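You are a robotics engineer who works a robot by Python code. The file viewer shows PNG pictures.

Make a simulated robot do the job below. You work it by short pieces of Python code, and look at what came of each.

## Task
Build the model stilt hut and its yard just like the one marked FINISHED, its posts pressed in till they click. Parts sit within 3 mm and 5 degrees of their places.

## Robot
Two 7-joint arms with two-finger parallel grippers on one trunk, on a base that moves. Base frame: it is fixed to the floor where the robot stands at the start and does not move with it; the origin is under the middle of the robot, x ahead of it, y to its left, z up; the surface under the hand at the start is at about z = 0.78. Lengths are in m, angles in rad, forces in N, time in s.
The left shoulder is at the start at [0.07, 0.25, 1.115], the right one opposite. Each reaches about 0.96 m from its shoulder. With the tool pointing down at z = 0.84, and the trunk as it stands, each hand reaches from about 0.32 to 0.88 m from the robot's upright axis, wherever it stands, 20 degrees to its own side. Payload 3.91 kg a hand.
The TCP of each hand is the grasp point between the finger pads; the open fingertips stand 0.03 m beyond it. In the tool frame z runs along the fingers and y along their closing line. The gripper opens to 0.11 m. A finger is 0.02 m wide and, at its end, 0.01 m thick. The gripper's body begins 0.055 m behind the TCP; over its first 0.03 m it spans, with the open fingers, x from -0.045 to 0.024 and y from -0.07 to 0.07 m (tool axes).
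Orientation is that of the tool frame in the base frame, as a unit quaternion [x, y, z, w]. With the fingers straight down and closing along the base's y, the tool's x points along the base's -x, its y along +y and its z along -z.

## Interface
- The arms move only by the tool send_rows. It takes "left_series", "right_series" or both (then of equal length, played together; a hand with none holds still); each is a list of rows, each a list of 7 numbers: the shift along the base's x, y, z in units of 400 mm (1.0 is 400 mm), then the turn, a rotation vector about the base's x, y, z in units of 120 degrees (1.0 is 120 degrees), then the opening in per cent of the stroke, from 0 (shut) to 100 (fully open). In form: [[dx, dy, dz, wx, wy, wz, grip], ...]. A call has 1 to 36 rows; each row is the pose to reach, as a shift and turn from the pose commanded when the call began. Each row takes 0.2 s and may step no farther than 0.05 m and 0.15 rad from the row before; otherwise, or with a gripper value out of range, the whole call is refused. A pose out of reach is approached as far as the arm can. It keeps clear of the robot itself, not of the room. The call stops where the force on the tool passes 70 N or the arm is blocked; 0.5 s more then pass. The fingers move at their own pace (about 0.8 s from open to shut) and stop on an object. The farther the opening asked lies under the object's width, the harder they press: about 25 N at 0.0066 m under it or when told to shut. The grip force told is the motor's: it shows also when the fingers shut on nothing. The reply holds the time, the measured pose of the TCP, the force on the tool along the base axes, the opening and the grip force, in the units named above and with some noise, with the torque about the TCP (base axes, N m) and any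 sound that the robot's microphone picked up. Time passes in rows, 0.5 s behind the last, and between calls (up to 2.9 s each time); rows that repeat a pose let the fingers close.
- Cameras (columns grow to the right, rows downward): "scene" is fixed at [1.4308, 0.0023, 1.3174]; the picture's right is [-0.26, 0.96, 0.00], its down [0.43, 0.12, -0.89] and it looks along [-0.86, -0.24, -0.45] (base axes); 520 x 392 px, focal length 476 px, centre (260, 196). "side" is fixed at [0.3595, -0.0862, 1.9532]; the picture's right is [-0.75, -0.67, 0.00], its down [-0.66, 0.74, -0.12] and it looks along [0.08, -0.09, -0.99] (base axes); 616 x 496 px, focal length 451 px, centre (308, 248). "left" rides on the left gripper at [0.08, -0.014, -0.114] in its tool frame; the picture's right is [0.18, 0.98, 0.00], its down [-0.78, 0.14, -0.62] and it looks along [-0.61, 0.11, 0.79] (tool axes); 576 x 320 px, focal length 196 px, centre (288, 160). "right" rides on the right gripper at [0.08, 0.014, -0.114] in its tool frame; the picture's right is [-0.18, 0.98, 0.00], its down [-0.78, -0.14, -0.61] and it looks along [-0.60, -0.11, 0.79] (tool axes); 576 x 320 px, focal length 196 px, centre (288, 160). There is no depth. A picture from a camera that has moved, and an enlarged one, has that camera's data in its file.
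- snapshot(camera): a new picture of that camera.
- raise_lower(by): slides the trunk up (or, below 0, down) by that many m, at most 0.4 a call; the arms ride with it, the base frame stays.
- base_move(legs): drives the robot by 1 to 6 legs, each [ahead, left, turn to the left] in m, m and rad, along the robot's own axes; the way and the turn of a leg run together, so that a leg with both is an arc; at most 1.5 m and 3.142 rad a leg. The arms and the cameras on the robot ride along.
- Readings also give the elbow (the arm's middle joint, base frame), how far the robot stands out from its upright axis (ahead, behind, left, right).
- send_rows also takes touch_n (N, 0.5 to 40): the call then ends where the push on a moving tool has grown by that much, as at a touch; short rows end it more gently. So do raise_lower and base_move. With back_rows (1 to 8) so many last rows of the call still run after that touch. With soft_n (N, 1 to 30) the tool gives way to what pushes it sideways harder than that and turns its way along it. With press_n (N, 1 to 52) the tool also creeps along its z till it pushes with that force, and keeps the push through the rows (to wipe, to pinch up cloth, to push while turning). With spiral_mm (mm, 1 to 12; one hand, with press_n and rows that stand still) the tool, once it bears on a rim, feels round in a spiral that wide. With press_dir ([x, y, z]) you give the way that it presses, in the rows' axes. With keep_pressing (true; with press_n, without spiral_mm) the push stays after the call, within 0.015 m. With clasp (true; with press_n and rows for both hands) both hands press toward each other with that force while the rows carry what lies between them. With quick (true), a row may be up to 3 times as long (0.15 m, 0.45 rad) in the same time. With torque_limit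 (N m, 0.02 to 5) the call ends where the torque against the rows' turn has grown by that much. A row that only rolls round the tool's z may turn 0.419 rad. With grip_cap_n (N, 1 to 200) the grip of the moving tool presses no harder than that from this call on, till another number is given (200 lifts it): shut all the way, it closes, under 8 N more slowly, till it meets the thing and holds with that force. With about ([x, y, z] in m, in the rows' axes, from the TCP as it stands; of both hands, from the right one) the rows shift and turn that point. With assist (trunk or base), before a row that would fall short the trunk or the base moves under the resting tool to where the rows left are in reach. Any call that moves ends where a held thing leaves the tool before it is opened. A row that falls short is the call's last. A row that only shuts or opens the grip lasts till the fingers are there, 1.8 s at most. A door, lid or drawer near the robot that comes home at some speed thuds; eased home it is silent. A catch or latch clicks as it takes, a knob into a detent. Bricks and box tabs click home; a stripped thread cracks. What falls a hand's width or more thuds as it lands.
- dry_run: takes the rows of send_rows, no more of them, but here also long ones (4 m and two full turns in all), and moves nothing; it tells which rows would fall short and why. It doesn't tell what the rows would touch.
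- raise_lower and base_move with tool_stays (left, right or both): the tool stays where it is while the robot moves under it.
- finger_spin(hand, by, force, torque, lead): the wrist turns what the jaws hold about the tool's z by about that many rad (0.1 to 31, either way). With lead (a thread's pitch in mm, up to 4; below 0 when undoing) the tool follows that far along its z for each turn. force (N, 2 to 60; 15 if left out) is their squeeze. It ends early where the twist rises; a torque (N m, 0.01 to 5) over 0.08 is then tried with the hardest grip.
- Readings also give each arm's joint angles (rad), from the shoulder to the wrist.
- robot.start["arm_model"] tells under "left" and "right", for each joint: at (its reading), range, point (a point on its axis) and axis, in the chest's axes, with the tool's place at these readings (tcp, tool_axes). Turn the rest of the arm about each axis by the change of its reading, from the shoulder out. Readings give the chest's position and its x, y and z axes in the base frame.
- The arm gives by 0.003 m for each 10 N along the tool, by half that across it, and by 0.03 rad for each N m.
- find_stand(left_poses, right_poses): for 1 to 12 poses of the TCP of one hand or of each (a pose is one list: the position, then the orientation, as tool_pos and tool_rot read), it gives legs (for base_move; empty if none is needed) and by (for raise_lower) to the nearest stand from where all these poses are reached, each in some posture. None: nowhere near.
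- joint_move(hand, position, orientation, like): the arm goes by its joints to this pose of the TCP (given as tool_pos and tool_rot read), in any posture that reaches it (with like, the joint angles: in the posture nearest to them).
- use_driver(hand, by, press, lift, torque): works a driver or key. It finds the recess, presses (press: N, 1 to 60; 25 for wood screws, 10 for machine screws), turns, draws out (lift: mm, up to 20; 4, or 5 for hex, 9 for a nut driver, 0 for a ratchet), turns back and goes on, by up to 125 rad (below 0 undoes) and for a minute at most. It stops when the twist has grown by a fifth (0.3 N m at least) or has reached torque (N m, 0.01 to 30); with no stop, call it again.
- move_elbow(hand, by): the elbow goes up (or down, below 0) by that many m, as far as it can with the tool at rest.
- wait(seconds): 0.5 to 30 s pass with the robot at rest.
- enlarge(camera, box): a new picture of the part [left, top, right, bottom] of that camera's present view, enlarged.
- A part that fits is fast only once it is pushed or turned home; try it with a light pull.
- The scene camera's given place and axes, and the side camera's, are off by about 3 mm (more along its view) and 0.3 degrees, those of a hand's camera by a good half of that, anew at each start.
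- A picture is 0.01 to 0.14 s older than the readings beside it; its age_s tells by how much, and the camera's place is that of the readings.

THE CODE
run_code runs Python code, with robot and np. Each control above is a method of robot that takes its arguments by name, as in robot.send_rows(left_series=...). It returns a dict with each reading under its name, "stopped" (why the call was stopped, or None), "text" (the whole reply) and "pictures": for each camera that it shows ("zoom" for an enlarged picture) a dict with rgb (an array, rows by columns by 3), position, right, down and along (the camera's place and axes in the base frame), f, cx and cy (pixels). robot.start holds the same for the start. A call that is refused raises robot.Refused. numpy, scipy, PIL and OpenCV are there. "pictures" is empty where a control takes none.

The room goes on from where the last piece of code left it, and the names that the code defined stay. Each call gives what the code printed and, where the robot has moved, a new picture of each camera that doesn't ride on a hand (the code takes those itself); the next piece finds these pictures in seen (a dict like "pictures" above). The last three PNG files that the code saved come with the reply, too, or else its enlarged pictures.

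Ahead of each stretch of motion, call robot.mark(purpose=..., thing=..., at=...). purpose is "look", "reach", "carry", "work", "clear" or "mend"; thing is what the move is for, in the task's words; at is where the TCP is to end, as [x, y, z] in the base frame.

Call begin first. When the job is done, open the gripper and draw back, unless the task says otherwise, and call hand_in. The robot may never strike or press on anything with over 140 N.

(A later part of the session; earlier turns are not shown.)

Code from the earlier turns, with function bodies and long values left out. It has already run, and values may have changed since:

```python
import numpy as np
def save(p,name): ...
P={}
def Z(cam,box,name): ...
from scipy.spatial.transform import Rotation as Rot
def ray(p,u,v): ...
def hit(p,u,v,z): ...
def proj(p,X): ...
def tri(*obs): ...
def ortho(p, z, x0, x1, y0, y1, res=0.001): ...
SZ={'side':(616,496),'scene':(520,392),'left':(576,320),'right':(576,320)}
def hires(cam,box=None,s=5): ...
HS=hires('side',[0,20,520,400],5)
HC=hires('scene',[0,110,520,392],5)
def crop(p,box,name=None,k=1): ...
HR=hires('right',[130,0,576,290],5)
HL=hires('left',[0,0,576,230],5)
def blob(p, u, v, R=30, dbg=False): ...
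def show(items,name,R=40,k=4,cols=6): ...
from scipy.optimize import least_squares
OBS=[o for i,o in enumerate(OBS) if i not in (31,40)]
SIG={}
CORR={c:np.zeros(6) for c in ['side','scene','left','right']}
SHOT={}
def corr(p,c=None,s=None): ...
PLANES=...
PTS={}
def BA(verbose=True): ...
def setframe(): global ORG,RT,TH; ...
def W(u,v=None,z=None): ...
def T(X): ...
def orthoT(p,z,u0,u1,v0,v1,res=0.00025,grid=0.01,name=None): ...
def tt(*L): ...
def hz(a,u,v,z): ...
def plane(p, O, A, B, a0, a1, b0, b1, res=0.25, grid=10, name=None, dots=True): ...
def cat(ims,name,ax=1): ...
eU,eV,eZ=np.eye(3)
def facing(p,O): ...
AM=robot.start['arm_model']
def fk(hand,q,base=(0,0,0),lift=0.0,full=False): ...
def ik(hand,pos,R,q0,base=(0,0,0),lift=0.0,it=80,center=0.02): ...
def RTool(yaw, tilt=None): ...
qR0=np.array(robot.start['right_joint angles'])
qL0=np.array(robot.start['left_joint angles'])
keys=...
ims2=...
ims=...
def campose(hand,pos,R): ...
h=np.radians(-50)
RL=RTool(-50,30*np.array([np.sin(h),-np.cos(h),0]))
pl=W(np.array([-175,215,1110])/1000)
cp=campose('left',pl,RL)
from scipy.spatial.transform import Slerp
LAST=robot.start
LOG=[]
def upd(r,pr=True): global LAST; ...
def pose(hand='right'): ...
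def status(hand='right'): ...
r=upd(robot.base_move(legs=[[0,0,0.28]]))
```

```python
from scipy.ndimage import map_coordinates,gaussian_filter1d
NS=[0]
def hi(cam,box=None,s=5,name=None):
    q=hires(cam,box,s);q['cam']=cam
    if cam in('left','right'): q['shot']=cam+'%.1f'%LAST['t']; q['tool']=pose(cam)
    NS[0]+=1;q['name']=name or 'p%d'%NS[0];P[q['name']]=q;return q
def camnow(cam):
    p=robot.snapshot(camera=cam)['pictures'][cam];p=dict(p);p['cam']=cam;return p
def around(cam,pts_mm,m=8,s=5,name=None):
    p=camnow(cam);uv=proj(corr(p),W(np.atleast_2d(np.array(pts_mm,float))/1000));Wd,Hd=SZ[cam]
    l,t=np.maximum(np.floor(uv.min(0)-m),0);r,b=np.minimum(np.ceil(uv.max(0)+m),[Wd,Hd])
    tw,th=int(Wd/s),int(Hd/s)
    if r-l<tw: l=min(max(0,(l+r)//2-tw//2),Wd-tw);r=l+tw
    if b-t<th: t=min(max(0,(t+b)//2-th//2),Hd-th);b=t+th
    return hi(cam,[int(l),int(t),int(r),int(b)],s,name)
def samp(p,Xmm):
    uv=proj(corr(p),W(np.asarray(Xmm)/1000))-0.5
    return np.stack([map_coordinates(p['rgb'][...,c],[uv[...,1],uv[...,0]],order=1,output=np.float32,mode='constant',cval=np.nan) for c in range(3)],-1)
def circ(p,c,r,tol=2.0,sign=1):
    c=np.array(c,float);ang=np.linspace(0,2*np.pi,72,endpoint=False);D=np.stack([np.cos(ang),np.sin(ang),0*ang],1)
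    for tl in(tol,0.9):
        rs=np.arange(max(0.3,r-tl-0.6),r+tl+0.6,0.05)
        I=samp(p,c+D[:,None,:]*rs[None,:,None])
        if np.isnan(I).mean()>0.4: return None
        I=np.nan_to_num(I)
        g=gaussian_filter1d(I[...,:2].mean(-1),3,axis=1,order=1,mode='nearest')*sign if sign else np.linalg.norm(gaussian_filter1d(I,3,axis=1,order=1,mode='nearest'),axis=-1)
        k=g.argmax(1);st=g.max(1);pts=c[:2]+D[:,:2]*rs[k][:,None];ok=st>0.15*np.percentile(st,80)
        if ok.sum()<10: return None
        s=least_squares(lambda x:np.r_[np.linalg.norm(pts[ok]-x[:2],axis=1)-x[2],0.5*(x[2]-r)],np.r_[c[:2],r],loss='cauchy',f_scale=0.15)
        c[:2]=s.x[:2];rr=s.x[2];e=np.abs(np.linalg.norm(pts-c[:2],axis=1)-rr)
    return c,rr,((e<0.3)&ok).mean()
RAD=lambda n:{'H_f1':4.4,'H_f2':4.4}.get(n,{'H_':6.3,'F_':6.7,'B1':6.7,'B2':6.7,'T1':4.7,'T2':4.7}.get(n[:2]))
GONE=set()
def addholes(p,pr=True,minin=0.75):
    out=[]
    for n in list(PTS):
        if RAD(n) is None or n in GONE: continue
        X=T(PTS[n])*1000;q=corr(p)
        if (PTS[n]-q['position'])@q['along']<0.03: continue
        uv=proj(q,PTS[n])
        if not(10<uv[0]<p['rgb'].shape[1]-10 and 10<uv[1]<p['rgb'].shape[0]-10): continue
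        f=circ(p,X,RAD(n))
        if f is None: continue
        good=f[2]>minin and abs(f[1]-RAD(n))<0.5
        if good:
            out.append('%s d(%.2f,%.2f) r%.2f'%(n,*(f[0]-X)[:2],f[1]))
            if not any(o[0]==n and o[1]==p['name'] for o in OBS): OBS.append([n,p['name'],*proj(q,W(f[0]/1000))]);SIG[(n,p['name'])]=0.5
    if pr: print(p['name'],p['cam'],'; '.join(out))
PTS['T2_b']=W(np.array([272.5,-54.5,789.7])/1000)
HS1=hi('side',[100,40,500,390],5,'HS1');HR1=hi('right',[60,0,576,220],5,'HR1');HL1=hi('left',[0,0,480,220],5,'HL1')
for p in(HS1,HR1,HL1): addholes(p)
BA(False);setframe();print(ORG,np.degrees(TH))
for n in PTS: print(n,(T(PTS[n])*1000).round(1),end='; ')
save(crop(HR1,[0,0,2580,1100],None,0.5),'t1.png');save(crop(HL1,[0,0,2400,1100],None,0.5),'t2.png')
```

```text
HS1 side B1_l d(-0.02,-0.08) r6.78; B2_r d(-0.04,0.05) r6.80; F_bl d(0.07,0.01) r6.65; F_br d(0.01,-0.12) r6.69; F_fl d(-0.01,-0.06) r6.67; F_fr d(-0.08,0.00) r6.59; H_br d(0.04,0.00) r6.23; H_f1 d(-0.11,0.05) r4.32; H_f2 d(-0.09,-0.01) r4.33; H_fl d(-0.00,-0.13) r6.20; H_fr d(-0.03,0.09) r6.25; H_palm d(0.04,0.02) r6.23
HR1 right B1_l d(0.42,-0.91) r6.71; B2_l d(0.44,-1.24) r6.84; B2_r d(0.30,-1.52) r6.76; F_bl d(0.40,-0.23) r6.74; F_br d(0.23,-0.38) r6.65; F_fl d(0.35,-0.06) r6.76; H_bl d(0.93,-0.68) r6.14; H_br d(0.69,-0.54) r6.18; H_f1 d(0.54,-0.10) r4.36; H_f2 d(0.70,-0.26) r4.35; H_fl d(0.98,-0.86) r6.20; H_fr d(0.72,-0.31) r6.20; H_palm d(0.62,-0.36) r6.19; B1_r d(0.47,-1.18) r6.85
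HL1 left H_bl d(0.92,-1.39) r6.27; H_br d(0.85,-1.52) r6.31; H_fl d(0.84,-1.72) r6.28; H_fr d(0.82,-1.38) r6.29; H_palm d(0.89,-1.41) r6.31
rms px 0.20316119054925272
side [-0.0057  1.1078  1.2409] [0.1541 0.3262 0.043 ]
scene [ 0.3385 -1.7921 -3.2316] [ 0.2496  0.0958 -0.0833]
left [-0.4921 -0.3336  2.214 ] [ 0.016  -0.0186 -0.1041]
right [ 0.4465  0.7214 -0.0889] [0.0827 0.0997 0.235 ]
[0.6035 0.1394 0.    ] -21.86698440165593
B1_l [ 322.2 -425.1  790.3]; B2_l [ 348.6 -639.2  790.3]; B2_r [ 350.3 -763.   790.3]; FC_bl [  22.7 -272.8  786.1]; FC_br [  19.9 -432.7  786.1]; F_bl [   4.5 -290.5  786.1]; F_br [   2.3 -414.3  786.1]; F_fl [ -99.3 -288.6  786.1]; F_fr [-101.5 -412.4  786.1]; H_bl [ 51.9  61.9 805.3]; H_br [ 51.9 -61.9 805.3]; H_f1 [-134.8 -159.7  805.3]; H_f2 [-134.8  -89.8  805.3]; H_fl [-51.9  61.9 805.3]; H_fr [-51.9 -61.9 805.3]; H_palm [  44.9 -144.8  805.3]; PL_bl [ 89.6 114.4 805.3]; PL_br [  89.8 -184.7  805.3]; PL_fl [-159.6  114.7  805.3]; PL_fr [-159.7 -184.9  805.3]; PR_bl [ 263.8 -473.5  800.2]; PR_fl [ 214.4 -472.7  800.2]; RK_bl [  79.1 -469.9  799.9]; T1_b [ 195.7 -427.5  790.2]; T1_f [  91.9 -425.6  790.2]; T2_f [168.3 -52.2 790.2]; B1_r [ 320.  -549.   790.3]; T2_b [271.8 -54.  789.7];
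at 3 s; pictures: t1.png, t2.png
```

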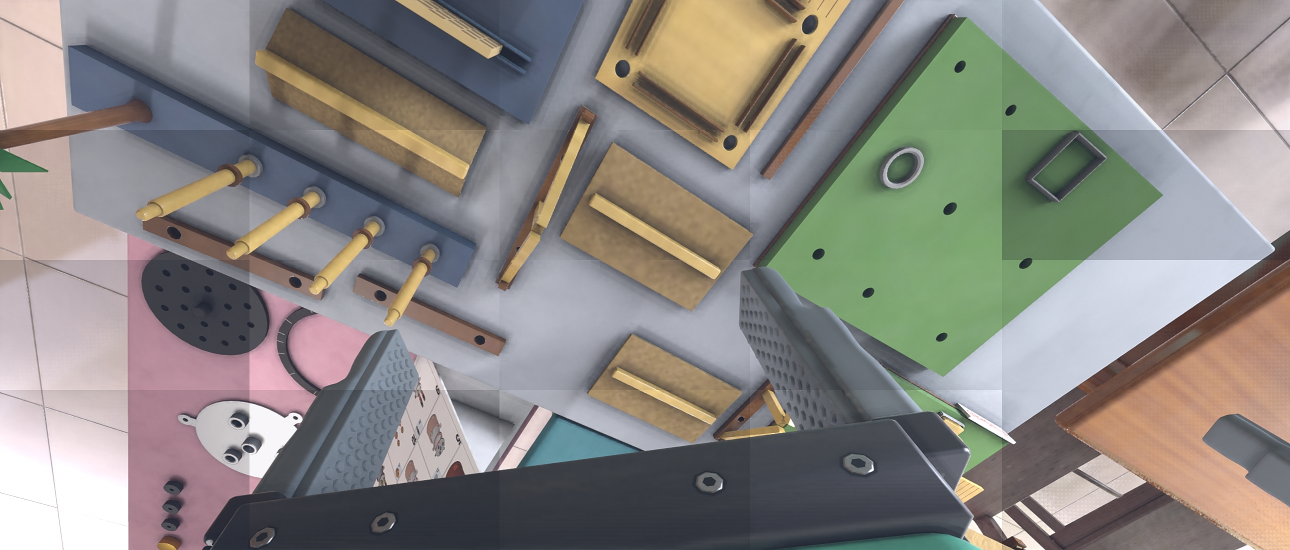

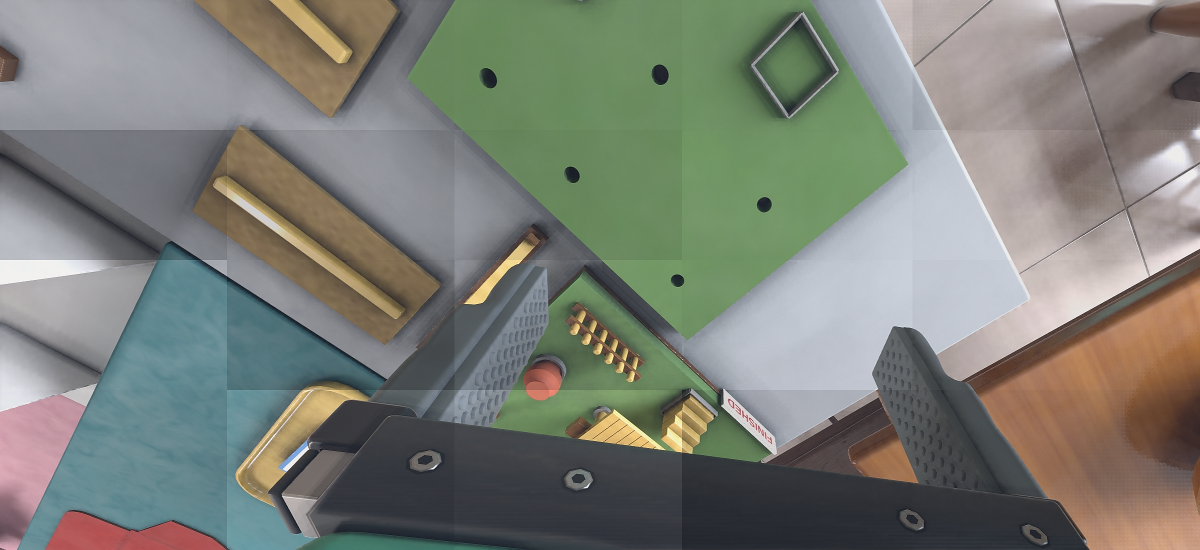

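```python
PLATE={'H_bl':(52,62),'H_br':(52,-62),'H_fl':(-52,62),'H_fr':(-52,-62),'H_f1':(-135,-160),'H_f2':(-135,-90),'H_palm':(45,-145)}
def BA(verbose=False):
    global ORG,TH,RT
    names=sorted({o[0] for o in OBS});cams=list(CORR);shots=sorted({P[o[1]].get('shot') for o in OBS}-{None})
    X0=[PTS[n] for n in names]
    x0=np.concatenate([np.concatenate([CORR[c] for c in cams]),np.concatenate([SHOT.get(s,np.zeros(6)) for s in shots]),np.ravel(X0),[ORG[0],ORG[1],TH]])
    nc=len(cams)*6;ns=len(shots)*6;ix={n:i for i,n in enumerate(names)}
    bypic={}
    for i,o in enumerate(OBS): bypic.setdefault(o[1],[]).append(i)
    idx={pn:[ix[OBS[i][0]] for i in I] for pn,I in bypic.items()}
    sg=np.array([SIG.get((o[0],o[1]),0.6) for o in OBS]);uv=np.array([o[2:4] for o in OBS])
    pl=[[ix[n] for n in names if g(n)] for g in PLANES.values()];pi=[ix[n] for n in PLATE];pv=np.array(list(PLATE.values()))/1000
    cache={}
    def f(x,raw=False):
        C=dict(zip(cams,x[:nc].reshape(-1,6)));S=dict(zip(shots,x[nc:nc+ns].reshape(-1,6)));X=x[nc+ns:-3].reshape(-1,3)
        e=np.zeros((len(OBS),2))
        for pn,I in bypic.items():
            p=P[pn];d=C[p['cam']]+S.get(p.get('shot'),0);key=(pn,d.tobytes())
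            if key not in cache: cache[key]=corr(p,d,np.zeros(6))
            e[I]=proj(cache[key],X[idx[pn]])-uv[I]
        if raw: return e
        r=[(e/sg[:,None]).ravel()]
        for c in cams: r.append(C[c]/(np.array([.003,.003,.005,.005,.005,.005]) if c in('side','scene') else np.array([.0016,.0016,.0025,.003,.003,.003])))
        for s in shots: r.append(S[s]/np.array([.0004]*3+[.0015]*3))
        for I in pl:
            if len(I)>1: z=X[I,2];r.append((z-z.mean())/0.0001)
        c,s=np.cos(x[-1]),np.sin(x[-1]);r.append(((X[pi,:2]-x[-3:-1]-pv@np.array([[c,s],[-s,c]]))/0.00003).ravel())
        r.append([(X[pi,2].mean()-ZP[0])/ZP[1]])
        return np.concatenate(r)
    s=least_squares(f,x0,x_scale=1e-3,loss='soft_l1',f_scale=2.0,max_nfev=25);x=s.x
    CORR.update(zip(cams,x[:nc].reshape(-1,6)));SHOT.update(zip(shots,x[nc:nc+ns].reshape(-1,6)));PTS.update(zip(names,x[nc+ns:-3].reshape(-1,3)))
    ORG=np.r_[x[-3:-1],0];TH=x[-1];RT=Rot.from_euler('z',TH).as_matrix()
    e=f(x,True);sd=np.sqrt(np.diag(np.linalg.inv(s.jac.T@s.jac)))
    print('BA rms %.2f'%np.sqrt((e**2).mean()),'ORG',(ORG*1000).round(2),'sd',(sd[-3:-1]*1000).round(2),'TH %.3f'%np.degrees(TH),'plate z %.2f'%(PTS['H_bl'][2]*1000),'right',(CORR['right'][:3]*1000).round(2),np.degrees(CORR['right'][3:]).round(3))
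    for i,o in enumerate(OBS):
        if np.linalg.norm(e[i])>3*sg[i]: print(' out',i,o[0],o[1],e[i])
    if verbose: print('; '.join('%s %s'%(n,(T(PTS[n])*1000).round(1)) for n in names))
ZP=[0.805,0.002]
BA(True)
def wp(u,v,z,yaw=None,g=None,b=40,tilt=None,R=None):
    return dict(p=W(np.array([u,v,z],float)/1000),R=R if R is not None else (None if yaw is None else RTool(yaw,tilt)),g=g,b=b/1000)
GRIP={'left':100.,'right':100.}
def plan(hand,wps,vmax=0.040,wmax=0.13,n=None,start=None,ramp=2.0):
    p0,R0=start or pose(hand);pts=[p0]+[w['p'] for w in wps];m=len(pts)
    # dense rounded polyline, with parameter k (waypoint index)
    seg=[max(np.linalg.norm(pts[i+1]-pts[i]),1e-6) for i in range(m-1)];cum=np.r_[0,np.cumsum(seg)]
    S=np.linspace(0,cum[-1],600);X=np.stack([np.interp(S,cum,[p[j] for p in pts]) for j in range(3)],1)
    for i in range(1,m-1):
        b=min(wps[i-1]['b'],seg[i-1]*(0.9 if i==1 else 0.5),seg[i]*(0.9 if i==m-2 else 0.5))
        if b<=0: continue
        A=pts[i]+(pts[i-1]-pts[i])*b/seg[i-1];B=pts[i]+(pts[i+1]-pts[i])*b/seg[i];k=np.abs(S-cum[i])<b;t=((S[k]-cum[i]+b)/(2*b))[:,None]
        X[k]=(1-t)**2*A+2*t*(1-t)*pts[i]+t*t*B
    ks=[0]+[i+1 for i,w in enumerate(wps) if w['R'] is not None];Rs=[R0]+[w['R'] for w in wps if w['R'] is not None]
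    if ks[-1]!=m-1: ks.append(m-1);Rs.append(Rs[-1])
    RR=Slerp(cum[ks],Rot.from_matrix(np.array(Rs)))(np.clip(S,0,cum[-1]))
    ds=np.maximum(np.linalg.norm(np.diff(X,axis=0),axis=1)/vmax,(RR[1:]*RR[:-1].inv()).magnitude()/wmax)
    ds=gaussian_filter1d(ds,8,mode='nearest')*0.5+ds*0.5+1e-9;C=np.r_[0,np.cumsum(ds)];L=C[-1]
    N=n or max(2,int(np.ceil(L+ramp)))
    tt_=np.linspace(0,N,400);vel=np.minimum(1,np.minimum(tt_,N-tt_)/min(ramp,N/2));prog=np.r_[0,np.cumsum((vel[1:]+vel[:-1])/2)];prog*=L/prog[-1]
    s_=np.interp(np.interp(np.arange(1,N+1),tt_,prog),C,S)
    Pp=np.stack([np.interp(s_,S,X[:,j]) for j in range(3)],1);Rp=Slerp(S,RR)(np.clip(s_,0,S[-1]))
    G=[]
    for s in s_:
        g=GRIP[hand]
        for i,w in enumerate(wps):
            if w['g'] is not None and s>cum[i]-1e-9: g=w['g']/110*100   # opening (mm) is set on the leg toward that waypoint
        G.append(float(np.clip(g,0,100)))
    rv=(Rp*Rot.from_matrix(R0).inv()).as_rotvec()
    for i in range(1,N):
        a=np.linalg.norm(rv[i])
        if a>1e-6:
            alt=rv[i]*(a-2*np.pi)/a
            if np.linalg.norm(alt-rv[i-1])<np.linalg.norm(rv[i]-rv[i-1]): rv[i]=alt
    return np.c_[(Pp-p0)/0.4,rv/(2*np.pi/3),G].round(6).tolist()
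def dry(rows,hand='right'):
    print(len(rows),'rows:',robot.dry_run(**{hand+'_series':rows})['text'])
def send(rows=None,left=None,**kw):
    a={}
    if rows is not None: a['right_series']=rows
    if left is not None: a['left_series']=left
    r=robot.send_rows(**a,**kw)
    if rows is not None: GRIP['right']=rows[-1][6]
    if left is not None: GRIP['left']=left[-1][6]
    return upd(r)
def mark(purpose,thing,u,v,z): robot.mark(purpose=purpose,thing=thing,at=[round(float(a),4) for a in W(np.array([u,v,z],float)/1000)])
print('jar',hz('s2',266,385,0.840),hz('r2',898,268,0.840))
rows=plan('right',[wp(-5,-560,960,0,62),wp(-5,-560,905,0)]);dry(rows)
rl=plan('left',[dict(p=W(np.array([-185,225,1100])/1000),R=RL,g=None,b=0)],n=len(rows));dry(rl,'left')
print(np.array(rows));print(np.abs(np.diff(np.array(rl),axis=0)).max(0))
```

```text
BA rms 0.20 ORG [603.46 139.88   0.  ] sd [1.25 1.04] TH -21.861 plate z 804.72 right [ 0.08  0.57 -0.44] [0.073 0.096 0.215]
B1_l [ 322.8 -425.8  789.7]; B1_r [ 320.6 -549.8  789.7]; B2_l [ 349.1 -640.2  789.7]; B2_r [ 350.9 -764.2  789.7]; FC_bl [  22.7 -273.2  785.5]; FC_br [  19.9 -433.4  785.5]; F_bl [   4.5 -291.   785.5]; F_br [   2.3 -415.   785.5]; F_fl [ -99.5 -289.1  785.5]; F_fr [-101.7 -413.1  785.5]; H_bl [ 52.   62.  804.7]; H_br [ 52.  -62.  804.7]; H_f1 [-135.  -160.   804.7]; H_f2 [-135.   -90.   804.7]; H_fl [-52.   62.  804.7]; H_fr [-52.  -62.  804.7]; H_palm [  45.  -145.   804.7]; PL_bl [ 89.8 114.6 804.7]; PL_br [  90.  -185.   804.7]; PL_fl [-159.9  114.9  804.7]; PL_fr [-160.  -185.3  804.7]; PR_bl [ 264.3 -474.3  799.6]; PR_fl [ 214.8 -473.5  799.6]; RK_bl [  79.3 -470.6  799.3]; T1_b [ 196.  -428.2  789.6]; T1_f [  92.1 -426.3  789.6]; T2_f [168.6 -52.3 789.6]
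jar [  -5.7 -558.7  840. ] [  -6.3 -561.1  840. ]
11 rows: every row is in reach
11 rows: every row is in reach
[[-0.0092 -0.0073 -0.0199  0.     -0.0001 -0.0106 56.3636]
 [-0.0368 -0.029  -0.0798  0.0001 -0.0003 -0.0422 56.3636]
 [-0.0735 -0.0581 -0.1595  0.0002 -0.0006 -0.0844 56.3636]
 [-0.1103 -0.0871 -0.2393  0.0002 -0.0008 -0.1266 56.3636]
 [-0.147  -0.1162 -0.319   0.0003 -0.0011 -0.1688 56.3636]
 [-0.1838 -0.1452 -0.3988  0.0004 -0.0014 -0.211  56.3636]
 [-0.2205 -0.1743 -0.4785  0.0005 -0.0017 -0.2532 56.3636]
 [-0.2552 -0.2017 -0.5597  0.0005 -0.0019 -0.2957 56.3636]
 [-0.2749 -0.2173 -0.6484  0.0006 -0.0021 -0.3192 56.3636]
 [-0.278  -0.2197 -0.7176  0.0006 -0.0021 -0.3192 56.3636]
 [-0.278  -0.2197 -0.7408  0.0006 -0.0021 -0.3192 56.3636]]
[0.0108 0.0708 0.0069 0.0144 0.0273 0.0796 0.    ]
at 3 s; pictures: scene, side
```

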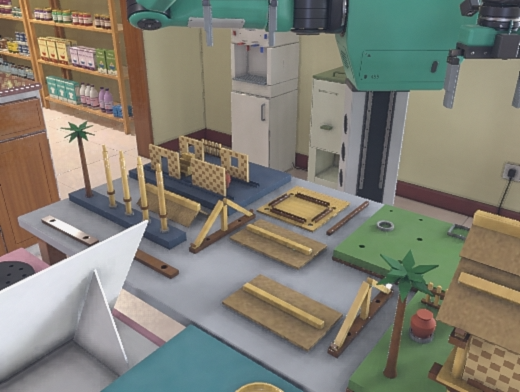

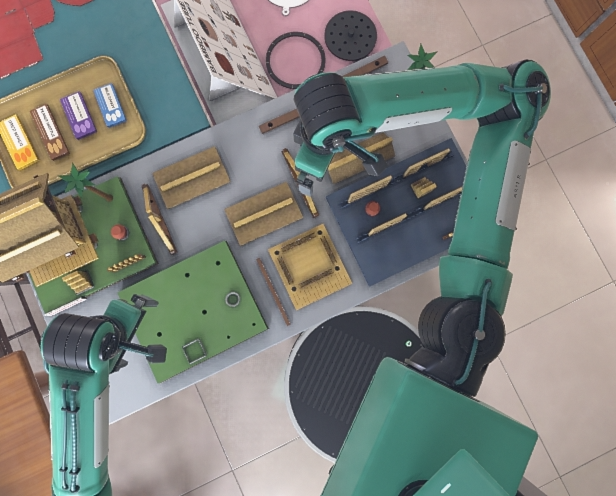

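```python
mark('reach','jar',-5,-560,845)
send(rows,rl);status('left')
p=hi('right',[150,0,576,190],5,'Rj');addholes(p)
save(crop(p,[0,0,2130,950],None,0.6),'t1.png')
ims=[plane(p,[0,0,840],-eV,eU,530,590,-35,25,0.15),plane(HS1,[0,0,840],-eV,eU,530,590,-35,25,0.15),plane(HR,[0,0,840],-eV,eU,530,590,-35,25,0.15)]
cat(ims,'t2')
```

```text
Traceback (most recent call last):
  File "code23", line 3, in <module>
    send(rows,rl);status('left')
    ~~~~^^^^^^^^^
  File "code22", line 82, in send
    r=robot.send_rows(**a,**kw)
Refused: row 3 steps farther than a row can; nothing moved
at 3 s; pictures: scene, side
```

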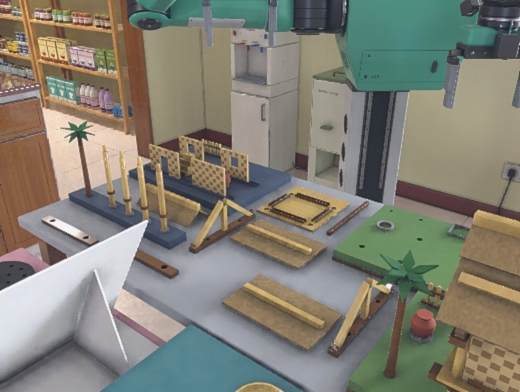

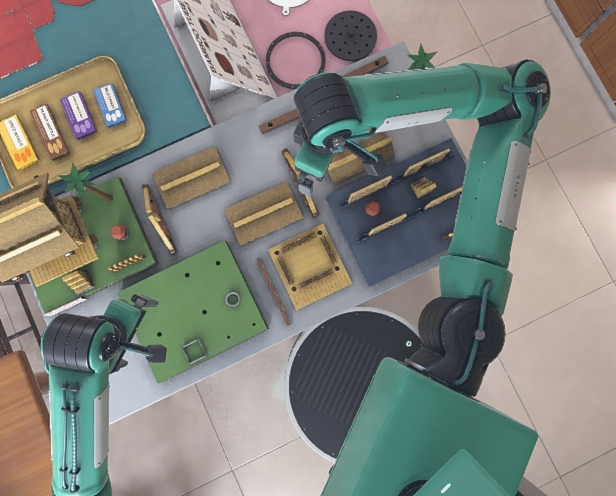

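```python
rl=plan('left',[dict(p=W(np.array([-185,225,1100])/1000),R=RL,g=None,b=0)])
rows=plan('right',[wp(-5,-560,960,0,62),wp(-5,-560,905,0)],n=len(rl));print(len(rl))
mark('reach','jar',-5,-560,845)
send(rows,rl);status('left')
p=hi('right',[150,0,576,190],5,'Rj');addholes(p)
save(crop(p,[0,0,2130,950],None,0.6),'t1.png')
ims=[plane(p,[0,0,840],-eV,eU,530,590,-35,25,0.15),plane(HS1,[0,0,840],-eV,eU,530,590,-35,25,0.15),plane(HR,[0,0,840],-eV,eU,530,590,-35,25,0.15)]
cat(ims,'t2')
```

```text
15
t 7.3 stop: None | T [  -5.  -560.3  905.9] yaw -0.04 zdir [ 0.0023 -0.0016 -1.    ] | F [ 0.1 -1.6  0. ] tq [ 0.01 -0.01  0.04] w 0.0621 gf 0.0 | q [ 1.26  1.89 -1.74  2.4  -1.87  1.18 -1.92] elb z 1.2415
   >> left joints allow a turn about the tool's z of: [2.094, -3.84] / right joints allow a turn about the tool's z of: [4.887, -1.047]
t 7.3 stop: None | T [-186.6  224.1 1103.3] yaw -50.24 zdir [ 0.3221 -0.3822 -0.8661] | F [ 0.4 -0.1 -0.5] tq [ 0.04  0.01 -0.01] w 0.1099 gf 0.0 | q [ 1.26  0.91 -0.99  1.67  1.8  -1.56 -0.79] elb z 1.1421
   >> left joints allow a turn about the tool's z of: [2.094, -3.84] / right joints allow a turn about the tool's z of: [4.887, -1.047]
Rj right F_bl d(-0.12,1.11) r6.87; F_br d(-0.04,0.35) r6.88
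at 7 s; pictures: scene, side, t1.png, t2.png
```

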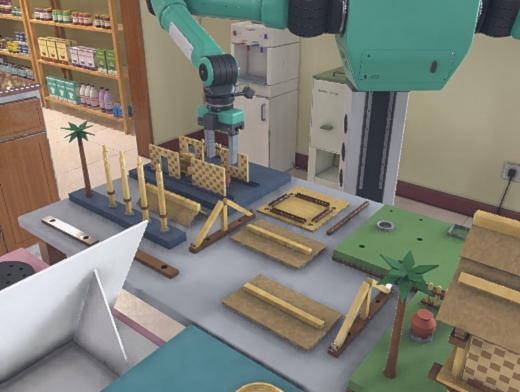

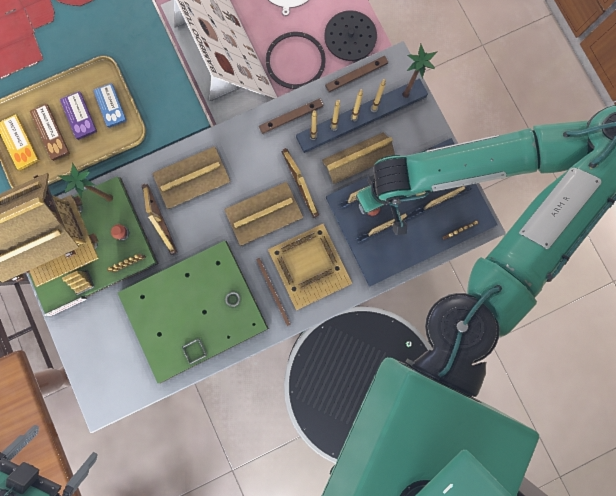

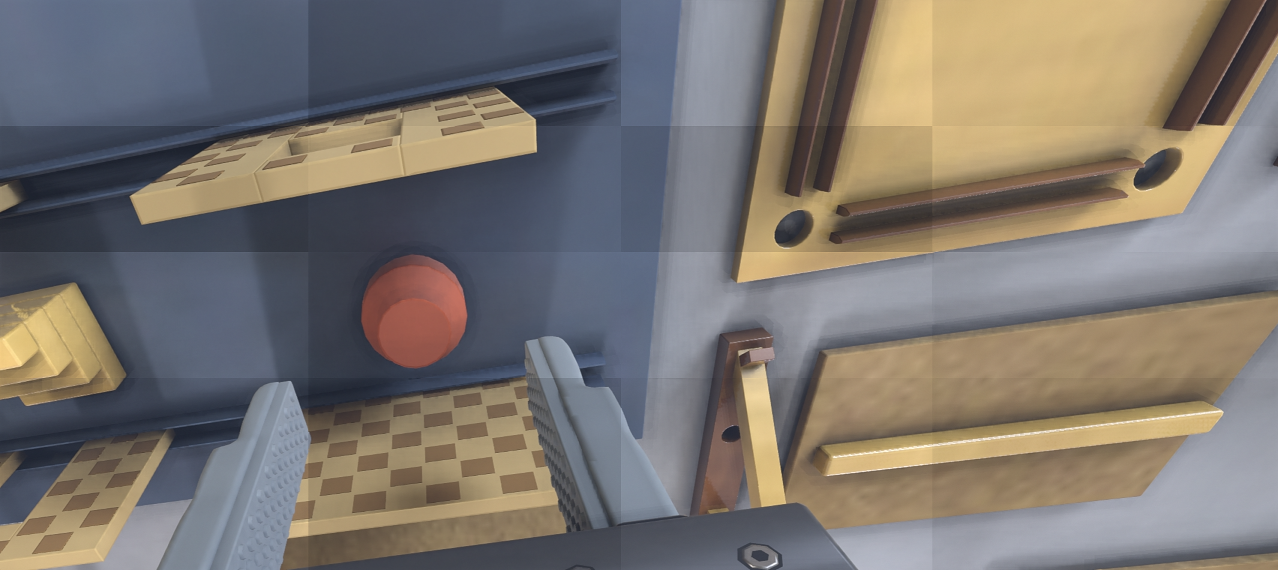

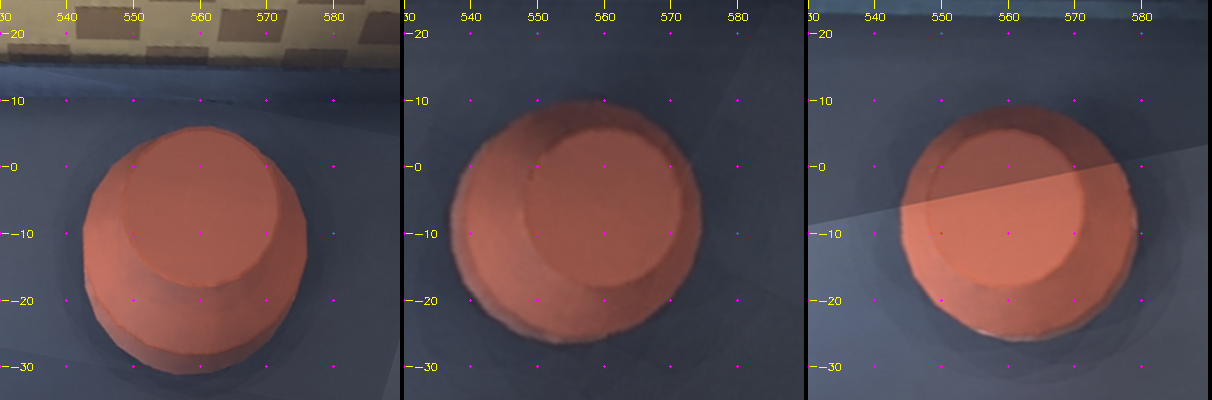

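```python
OBS=[o for o in OBS if not(o[1]=='Rj' and o[0]=='F_bl')]
def griprows(rows,mm,n=1):
    r=list(rows[-1]) if rows else [0]*7
    return list(rows)+[r[:6]+[mm/110*100] for _ in range(n)]
mark('reach','jar',-6.1,-559.8,846)
send(griprows(plan('right',[wp(-6.1,-559.8,846,0)],vmax=0.025),0))
assert LAST['right_width']>0.025
mark('carry','jar',-55,-140,851)
send(plan('right',[wp(-6.1,-559.8,905,0),wp(-55,-140,905,0),wp(-55,-140,866,0)]))
p=hi('right',[100,0,500,190],5,'Rj2');addholes(p)
pl_=around('left',[[-160,-185,805],[90,115,805],[-160,115,805],[90,-185,805]],name='Lj');addholes(pl_)
pc=around('scene',[[-55,-140,805],[-55,-140,880]])
save(crop(p,[0,0,2000,950],None,0.6),'t1.png');save(pl_,'t2.png')
O=[-55,-140,0];cat([plane(pc,O,facing(pc,O),eZ,-40,40,790,880,0.15),plane(pl_,O,facing(pl_,O),eZ,-40,40,790,880,0.15)],'t3')
```

```text
t 9.2 stop: None | T [  -6.5 -561.3  845.7] yaw -0.04 zdir [ 0.  0. -1.] | F [ 0.1  1.  -0.3] tq [-0.01  0.03  0.02] w 0.0345 gf 24.8 | q [ 1.17  1.8  -1.85  2.33 -2.01  1.03 -1.84] elb z 1.2324
   >> right joints allow a turn about the tool's z of: [4.887, -1.222]
t 13.3 stop: None | T [ -54.8 -140.2  865.9] yaw -0.04 zdir [ 0.0012  0.0043 -1.    ] | F [-0.2  0.1  0.3] tq [ 0.01 -0.01  0.  ] w 0.0345 gf 25.3 | q [ 1.32  0.62 -1.68  1.96 -1.87  1.41 -1.1 ] elb z 1.1202
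   >> right joints allow a turn about the tool's z of: [4.363, -1.92]
Rj2 right F_bl d(1.10,-1.17) r6.81; F_fl d(0.75,-1.23) r6.80; H_bl d(1.46,0.38) r6.32; H_f1 d(0.50,-0.84) r4.44; H_fr d(0.89,-0.35) r6.33
Lj left H_bl d(1.28,-1.69) r6.30; H_br d(1.59,-2.51) r6.26; H_f1 d(0.92,-3.42) r4.40; H_f2 d(0.80,-2.63) r4.39; H_fl d(1.00,-1.77) r6.32; H_fr d(1.22,-2.58) r6.32; H_palm d(1.79,-3.17) r6.26; T2_f d(2.13,-2.38) r4.65
at 13 s; pictures: scene, side, t1.png, t2.png, t3.png
```

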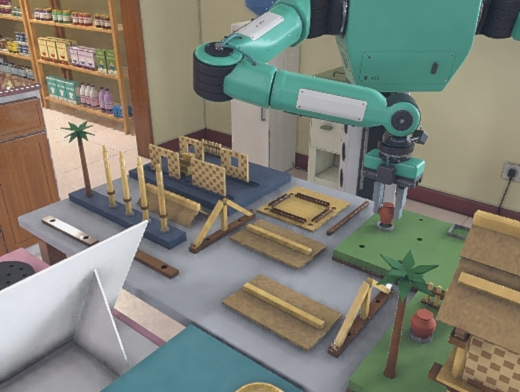

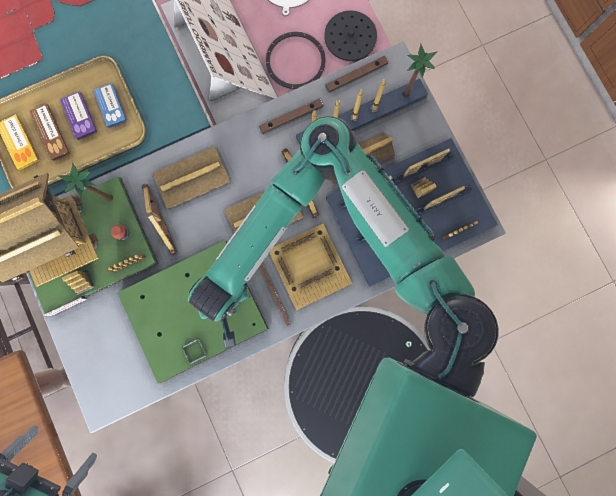

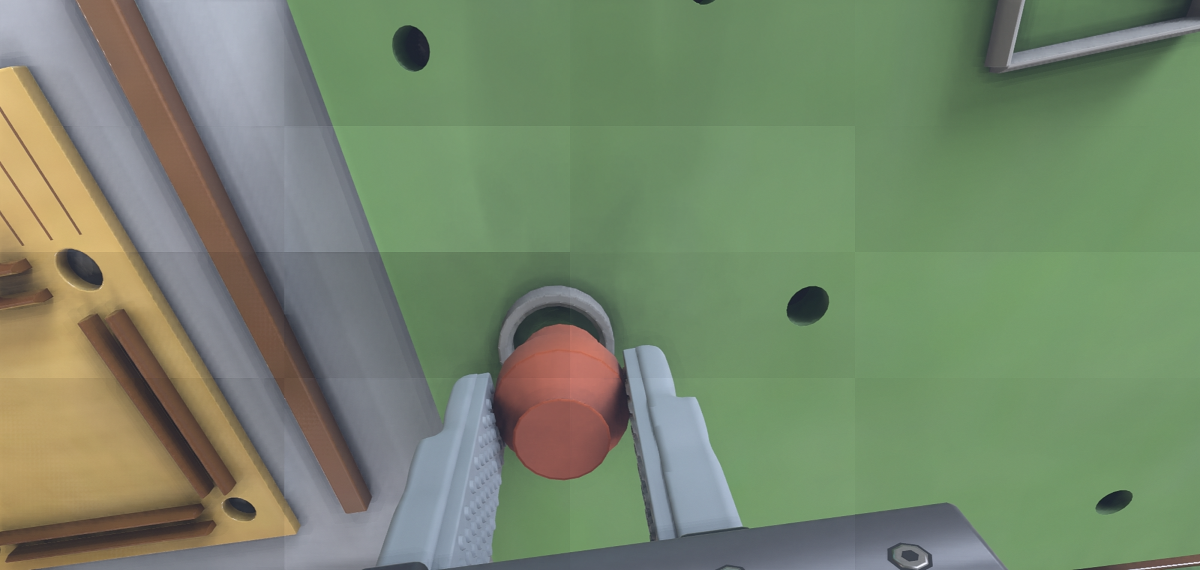

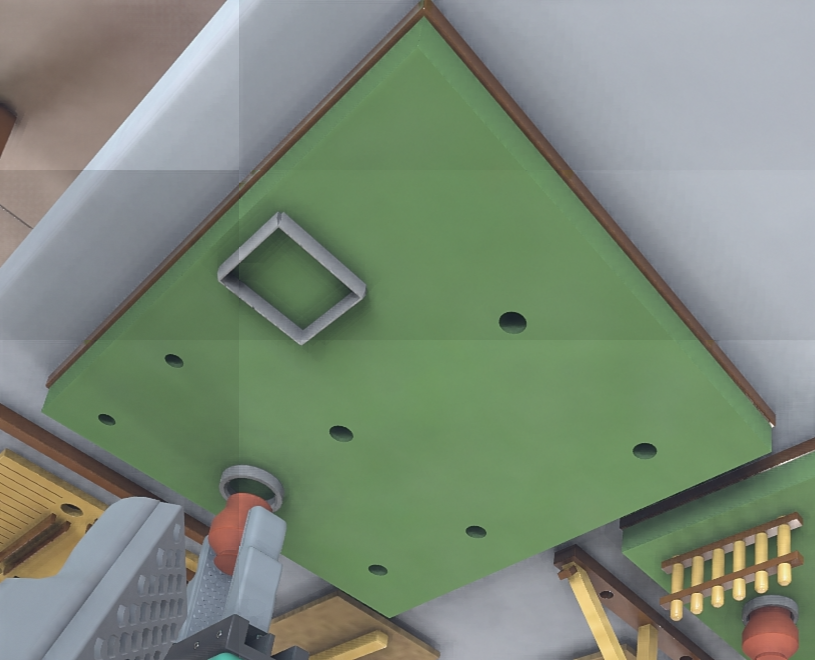

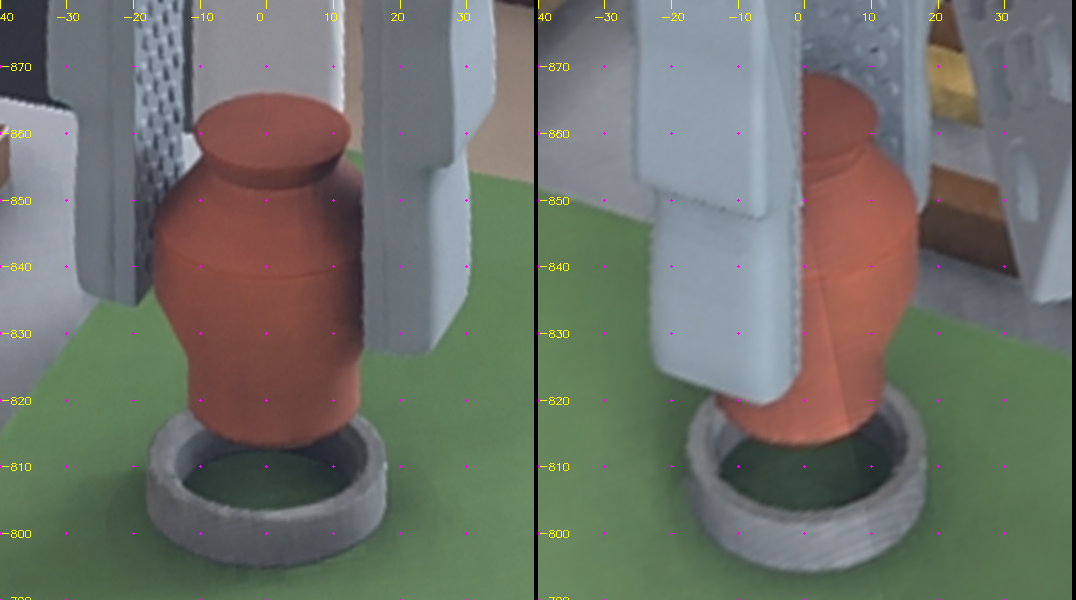

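```python
BA()
for s,v in SHOT.items(): print(s,(v[:3]*1000).round(2),np.degrees(v[3:]).round(3))
def edges(p,O,A,B,b0,b1,guess,tol=2.0):
    # colour edges along A (mm) averaged over b0..b1 along B
    O,A,B=[np.asarray(x,float) for x in(O,A,B)];out=[]
    for g in guess:
        a=np.arange(g-tol-1,g+tol+1,0.05);b=np.linspace(b0,b1,25)
        I=np.nanmean(samp(p,O+a[None,:,None]*A+b[:,None,None]*B),0)
        G=np.linalg.norm(gaussian_filter1d(I,4,axis=0,order=1,mode='nearest'),axis=1);G[:20]=0;G[-20:]=0
        out.append(a[G.argmax()])
    return np.array(out)
def axis_xy(pics,O,z0,z1,r,tol=2.0,pr=True):
    A_=[];b_=[]
    for q in pics:
        A=facing(q,O);e=edges(q,[O[0],O[1],0],A,eZ,z0,z1,[-r,r],tol);A_.append(A[:2]);b_.append(e.mean())
        if pr: print('   ',q['cam'],A[:2].round(2),e.round(2),'mid %.2f width %.2f'%(e.mean(),e[1]-e[0]))
    return np.array(O[:2])+np.linalg.lstsq(np.array(A_),np.array(b_),rcond=None)[0]
print(axis_xy([pc,pl_],[-55,-140,0],818,821,13))
print(axis_xy([pc,pl_],[-55,-140,0],806,809,18))
print(circ(p,[-55,-140,859.5],12,2.5,0))
```

```text
BA rms 0.20 ORG [603.   139.85   0.  ] sd [0.57 0.57] TH -21.900 plate z 805.08 right [ 0.31 -0.19 -0.84] [0.071 0.06  0.253]
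L0 [-0.2  -0.07 -0.01] [ 0.021 -0.065 -0.067]
R0 [ 0.04  0.19 -0.19] [ 0.021 -0.008  0.064]
left3.1 [ 0.21  0.2  -0.06] [-0.056  0.065  0.018]
right3.1 [-0.09  0.01 -0.04] [-0.018  0.078 -0.002]
left13.3 [-0.03 -0.15  0.11] [ 0.055 -0.001  0.036]
right13.3 [ 0.2  -0.28  0.1 ] [ 0.033 -0.014 -0.005]
right7.3 [-0.12  0.06  0.11] [-0.019 -0.035 -0.003]
    scene [-0.35  0.94] [-11.6   13.95] mid 1.18 width 25.55
    left [-0.9  -0.44] [-14.6   11.65] mid -1.47 width 26.25
[ -54.1295 -138.4276]
    scene [-0.35  0.94] [-18.  18.] mid 0.00 width 36.00
    left [-0.9  -0.44] [-17.1  18.1] mid 0.50 width 35.20
[ -55.4718 -140.1736]
(array([ -53.2998, -138.9845,  859.5   ]), np.float64(12.00864308950662), np.float64(0.7638888888888888))
at 13 s; pictures: none, as the robot has not moved
```

```python
def mount_of(q,tool):
    tp,tR=tool;Rc=np.stack([q['right'],q['down'],q['along']],1)
    return tR.T@(q['position']-tp),tR.T@Rc
ms=[mount_of(P[n],P[n]['tool']) for n in('HR1','Rj','Rj2')]
for m in ms: print(m[0]*1000,Rot.from_matrix(m[1]).as_rotvec())
MP=np.mean([m[0] for m in ms],0);MR=Rot.from_matrix(np.array([m[1] for m in ms])).mean().as_matrix()
def toolpose(q):
    # best estimate of the tool's pose (T frame, mm) at that picture
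    c=corr(q);Rc=np.stack([c['right'],c['down'],c['along']],1);d=CORR['right']
    Rm=MR@Rot.from_rotvec(d[3:]).as_matrix();pm=MP+MR@d[:3]
    R=Rc@Rm.T;return T(c['position']-R@pm)*1000,RT.T@R
tp,tR=toolpose(p);print(tp,tR)
x,y,z=tR.T
cat([plane(p,tp+10*x,y,-z,-45,45,-45,30,0.1,5),plane(P['Rj'],toolpose(P['Rj'])[0]+10*toolpose(P['Rj'])[1][:,0],toolpose(P['Rj'])[1][:,1],-toolpose(P['Rj'])[1][:,2],-55,55,-45,0,0.1,5)],'t1',0)
```

```text
[  78.6581   15.089  -112.2886] [-0.482  -0.5796  1.6812]
[  80.2947   13.3483 -113.2097] [-0.4842 -0.5752  1.6777]
[  78.1409   15.041  -113.4304] [-0.4827 -0.5756  1.6795]
[ -53.6897 -139.1646  865.9816] [[-1.     -0.0002 -0.0003]
 [-0.0002  1.      0.0047]
 [ 0.0003  0.0047 -1.    ]]
at 13 s; pictures: t1.png
```

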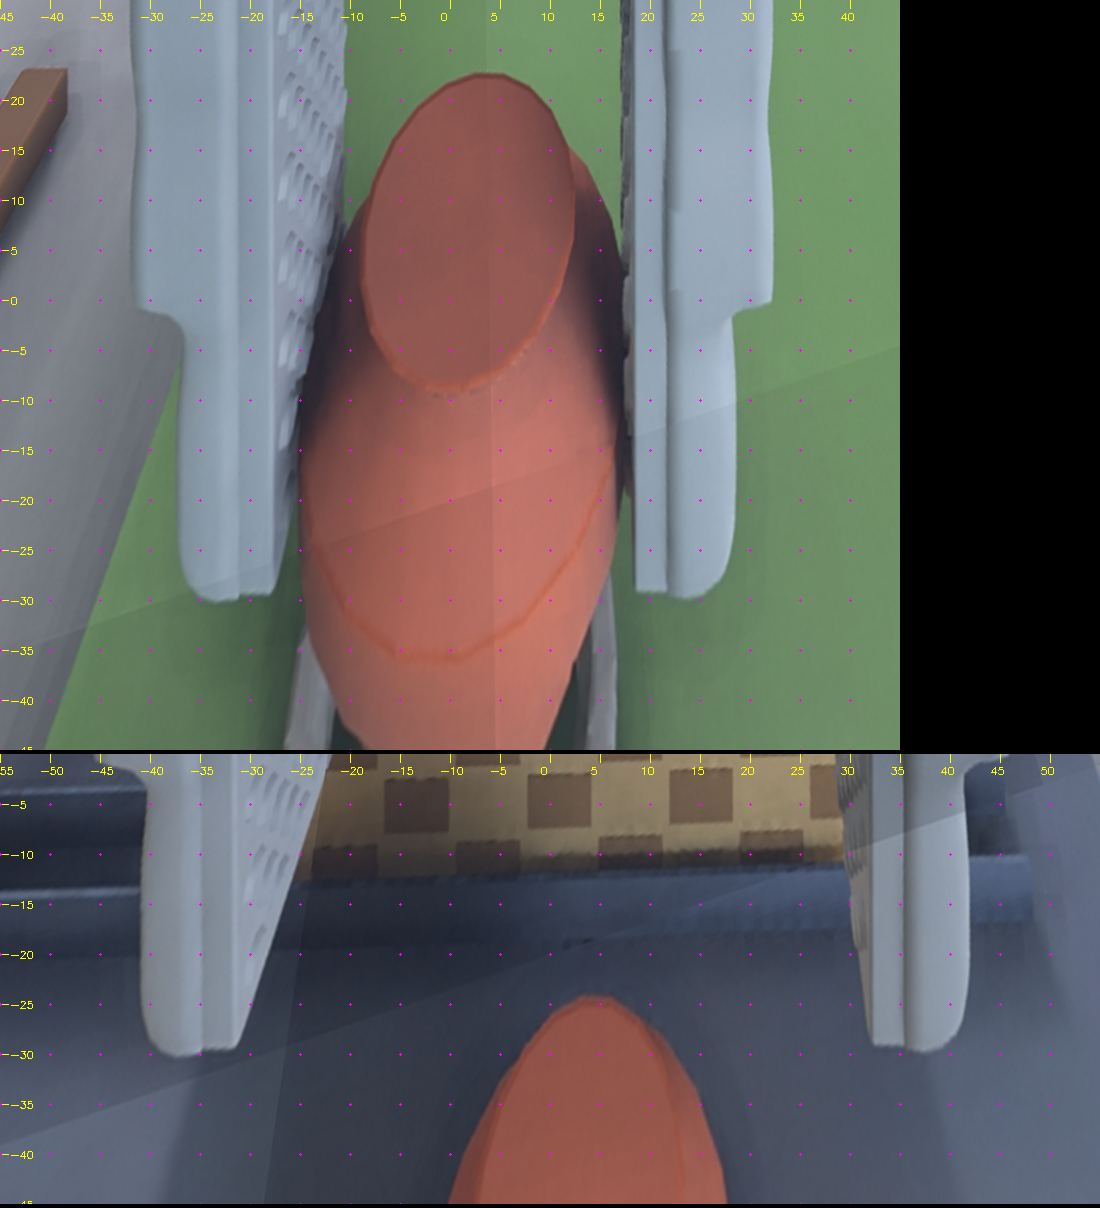

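```python
def rawtool(q,mp=None):
    Rc=np.stack([q['right'],q['down'],q['along']],1);U,_,Vt=np.linalg.svd(Rc);R=U@Vt@MR.T
    return np.asarray(q['position'])-R@(MP if mp is None else mp),R
for n in('HR1','Rj','Rj2'):
    a,R=rawtool(P[n]);b,R2=P[n]['tool'];print(n,T(a)*1000,(RT.T@R)[:,2],(RT.T@R)[1,0],'| read',T(b)*1000,(RT.T@R2)[:,2],(RT.T@R2)[1,0])
a,R=rawtool(P['r0']);print(a,R, robot.start['right_tool_pos'],mount_of(P['r0'],(np.array(robot.start['right_tool_pos']),Rot.from_quat(robot.start['right_tool_rot']).as_matrix()))[0])
for L in LOG[2:]: print(L['left_tool_pos'],L['left_tool_rot'])
print(pl_['position'],pl_['along'])
```

```text
HR1 [  66.4074 -436.3489 1200.7059] [-0.0007 -0.0045 -1.    ] -0.6182937633735319 | read [  66.195  -436.7821 1201.3   ] [-0.0025 -0.0037 -1.    ] -0.6202982485748516
Rj [  -5.4072 -560.9752  906.1165] [ 0.0023 -0.0005 -1.    ] -0.0022488266997076245 | read [  -4.1755 -560.1309  905.9   ] [ 0.0023 -0.0016 -1.    ] 1.1941975844977358e-05
Rj2 [ -53.5022 -139.3724  866.2782] [ 0.0003  0.0049 -1.    ] -0.00028472579829206943 | read [ -54.2941 -140.0066  865.9   ] [ 0.0012  0.0043 -1.    ] 1.638807997832605e-05
[ 0.4    -0.4194  1.1003] [[-1.     -0.0021  0.0001]
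 [-0.0021  1.     -0.0017]
 [-0.0001 -0.0017 -1.    ]] [0.3991, -0.4197, 1.1011] [ 0.0782  0.015  -0.1121]
[0.5137, 0.4174, 1.1033] [0.568, 0.781, -0.151, 0.21]
[0.5142, 0.4179, 1.103] [0.568, 0.781, -0.151, 0.21]
[0.5136, 0.4188, 1.1024] [0.568, 0.781, -0.152, 0.211]
[0.4618 0.5339 1.1609] [ 0.3891 -0.8405 -0.377 ]
at 13 s; pictures: none, as the robot has not moved
```

```python
MS=[mount_of(P[n],P[n]['tool']) for n in('HR1','Rj','Rj2')]
_pose_read=lambda hand='right':(np.array(LAST[hand+'_tool_pos'],float),Rot.from_quat(LAST[hand+'_tool_rot']).as_matrix())
def rel(steps,g=None):
    # steps: list of (du,dv,dz[,ru,rv,rz in deg]) in mm, table frame, from the commanded pose
    out=[]
    for s in steps:
        s=list(s)+[0]*(6-len(s));out.append([*(RT@np.array(s[:3],float)/400),*(RT@np.array(s[3:6],float)/120),GRIP['right'] if g is None else g/1.1])
    return np.round(out,6).tolist()
mark('carry','jar',-55,-140,851)
send(rel([(-0.8,-1.2,-3),(-1.0,-1.5,-7),(-1.0,-1.5,-11),(-1.0,-1.5,-14),(-1.0,-1.5,-16.5)]),touch_n=3)
q=camnow('right');MS.append(mount_of(q,_pose_read()));print(MS[-1][0]*1000,T(rawtool(q)[0])*1000)
q=camnow('left');print(q['position'],q['along'])
pc=around('scene',[[-55,-140,805],[-55,-140,880]]);O=[-55,-140,0];plane(pc,O,facing(pc,O),eZ,-40,40,790,880,0.15,name='t1')
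```

```text
t 15.1 stop: stopped in row 5 (right hand): the force on the tool changed by as much as was asked; the commanded pose now lies on the row's line, as far along as the tool got | T [ -53.5 -141.3  852. ] yaw -0.00 zdir [ 0.0032  0.0047 -1.    ] | F [ 2.  -0.3  0.4] tq [ 0.02 -0.    0.03] w 0.0345 gf 25.0 | q [ 1.3   0.62 -1.69  1.95 -1.9   1.4  -1.1 ] elb z 1.1125
   >> right joints allow a turn about the tool's z of: [4.363, -1.92] / stopped in row 5 (right hand): the force on the tool changed by as much as was asked; the commanded pose now lies on the row's line, as far along as the tool got
[  80.3702   15.8235 -113.6822] [ -54.9138 -140.1668  852.6519]
[0.4619 0.5337 1.161 ] [ 0.3889 -0.8406 -0.3771]
at 15 s; pictures: scene, side, t1.png
```

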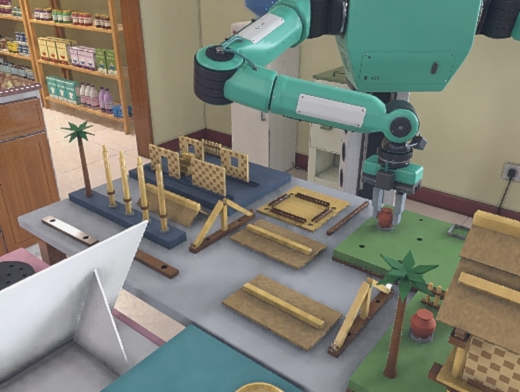

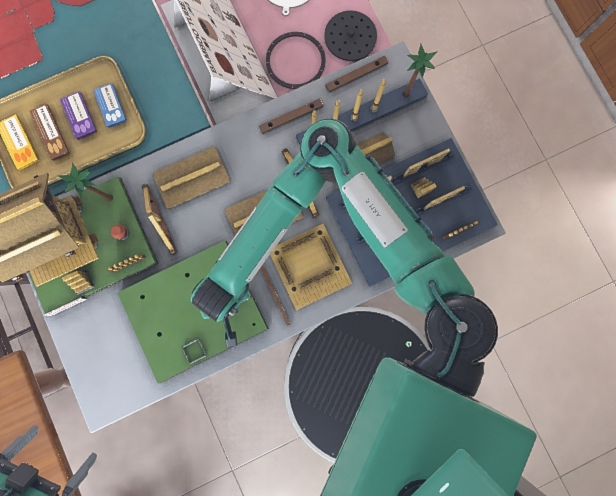

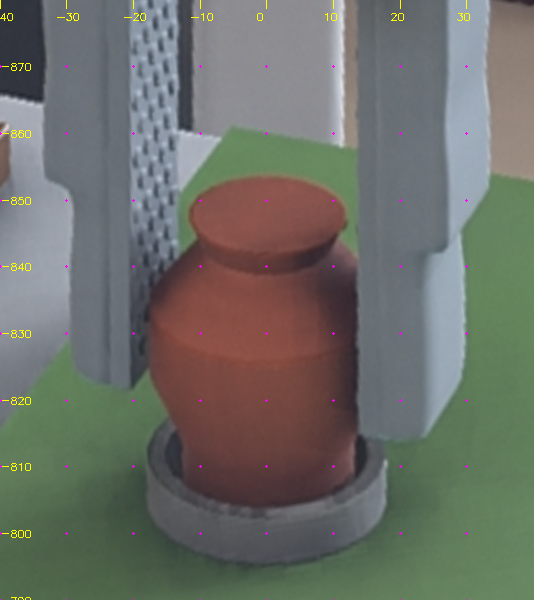

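```python
MSall=list(MS)+[mount_of(P['r0'],(np.array(robot.start['right_tool_pos']),Rot.from_quat(robot.start['right_tool_rot']).as_matrix()))]
CAMP=[camnow('right')]
def remount():
    global MP,MR
    MP=(np.sum([m[0] for m in MSall],0)+3*np.array([0.080,0.014,-0.114]))/(len(MSall)+3);MR=Rot.from_matrix(np.array([m[1] for m in MSall])).mean().as_matrix()
remount();print(MP)
def pose(hand='right'):
    return rawtool(CAMP[0]) if hand=='right' else _pose_read(hand)
def upd(r,pr=True):
    global LAST
    LAST=r;LOG.append({k:v for k,v in r.items() if k not in('pictures',)})
    CAMP[0]=camnow('right');MSall.append(mount_of(CAMP[0],_pose_read()));remount()
    if pr: status()
    return r
def status(hand='right'):
    r=LAST;p,R=pose(hand);Rt=RT.T@R;x=-Rt[:,0]
    print('t',r.get('t'),'| T',(T(p)*1000).round(1),'yaw %.2f'%np.degrees(np.arctan2(x[1],x[0])),'zdir',Rt[:,2].round(4),'| F',(RT.T@np.array(r[hand+'_contact_force'])).round(1),'tq',(RT.T@np.array(r[hand+'_torque'])).round(2),'w',r[hand+'_width'],'gf',r[hand+'_grip_force'],'| q',np.round(r[hand+'_joint angles'],2),'elb z',r[hand+'_elbow'][2])
    known=('t:','left_','right_','trunk travel','robot x','stands out','chest ','right joints','left joints')
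    ex=[l for l in r['text'].split('\n') if not l.startswith(known)]
    if ex: print('   >>',' / '.join(ex))
HS2=around('side',[[-190,-800,800],[60,-660,800],[-190,-660,880],[60,-800,880]],name='HS2')
cat([np.hstack([plane(q,[0,0,z],-eV,eU,665,735,-45,20,0.15) for q in(HS,HR)]) for z in(854,)]+[plane(HS2,[0,0,841],-eV,eU,670,790,-175,-140,0.13),plane(HS2,[0,0,804],-eV,eU,670,790,-175,-140,0.13)],'t1',0)
plane(P['Rj'],[0,-680,0],-eU,eZ,-20,45,790,870,0.12,5,name='t2')
```

```text
[ 0.0795  0.0145 -0.1133]
at 15 s; pictures: t1.png, t2.png
```

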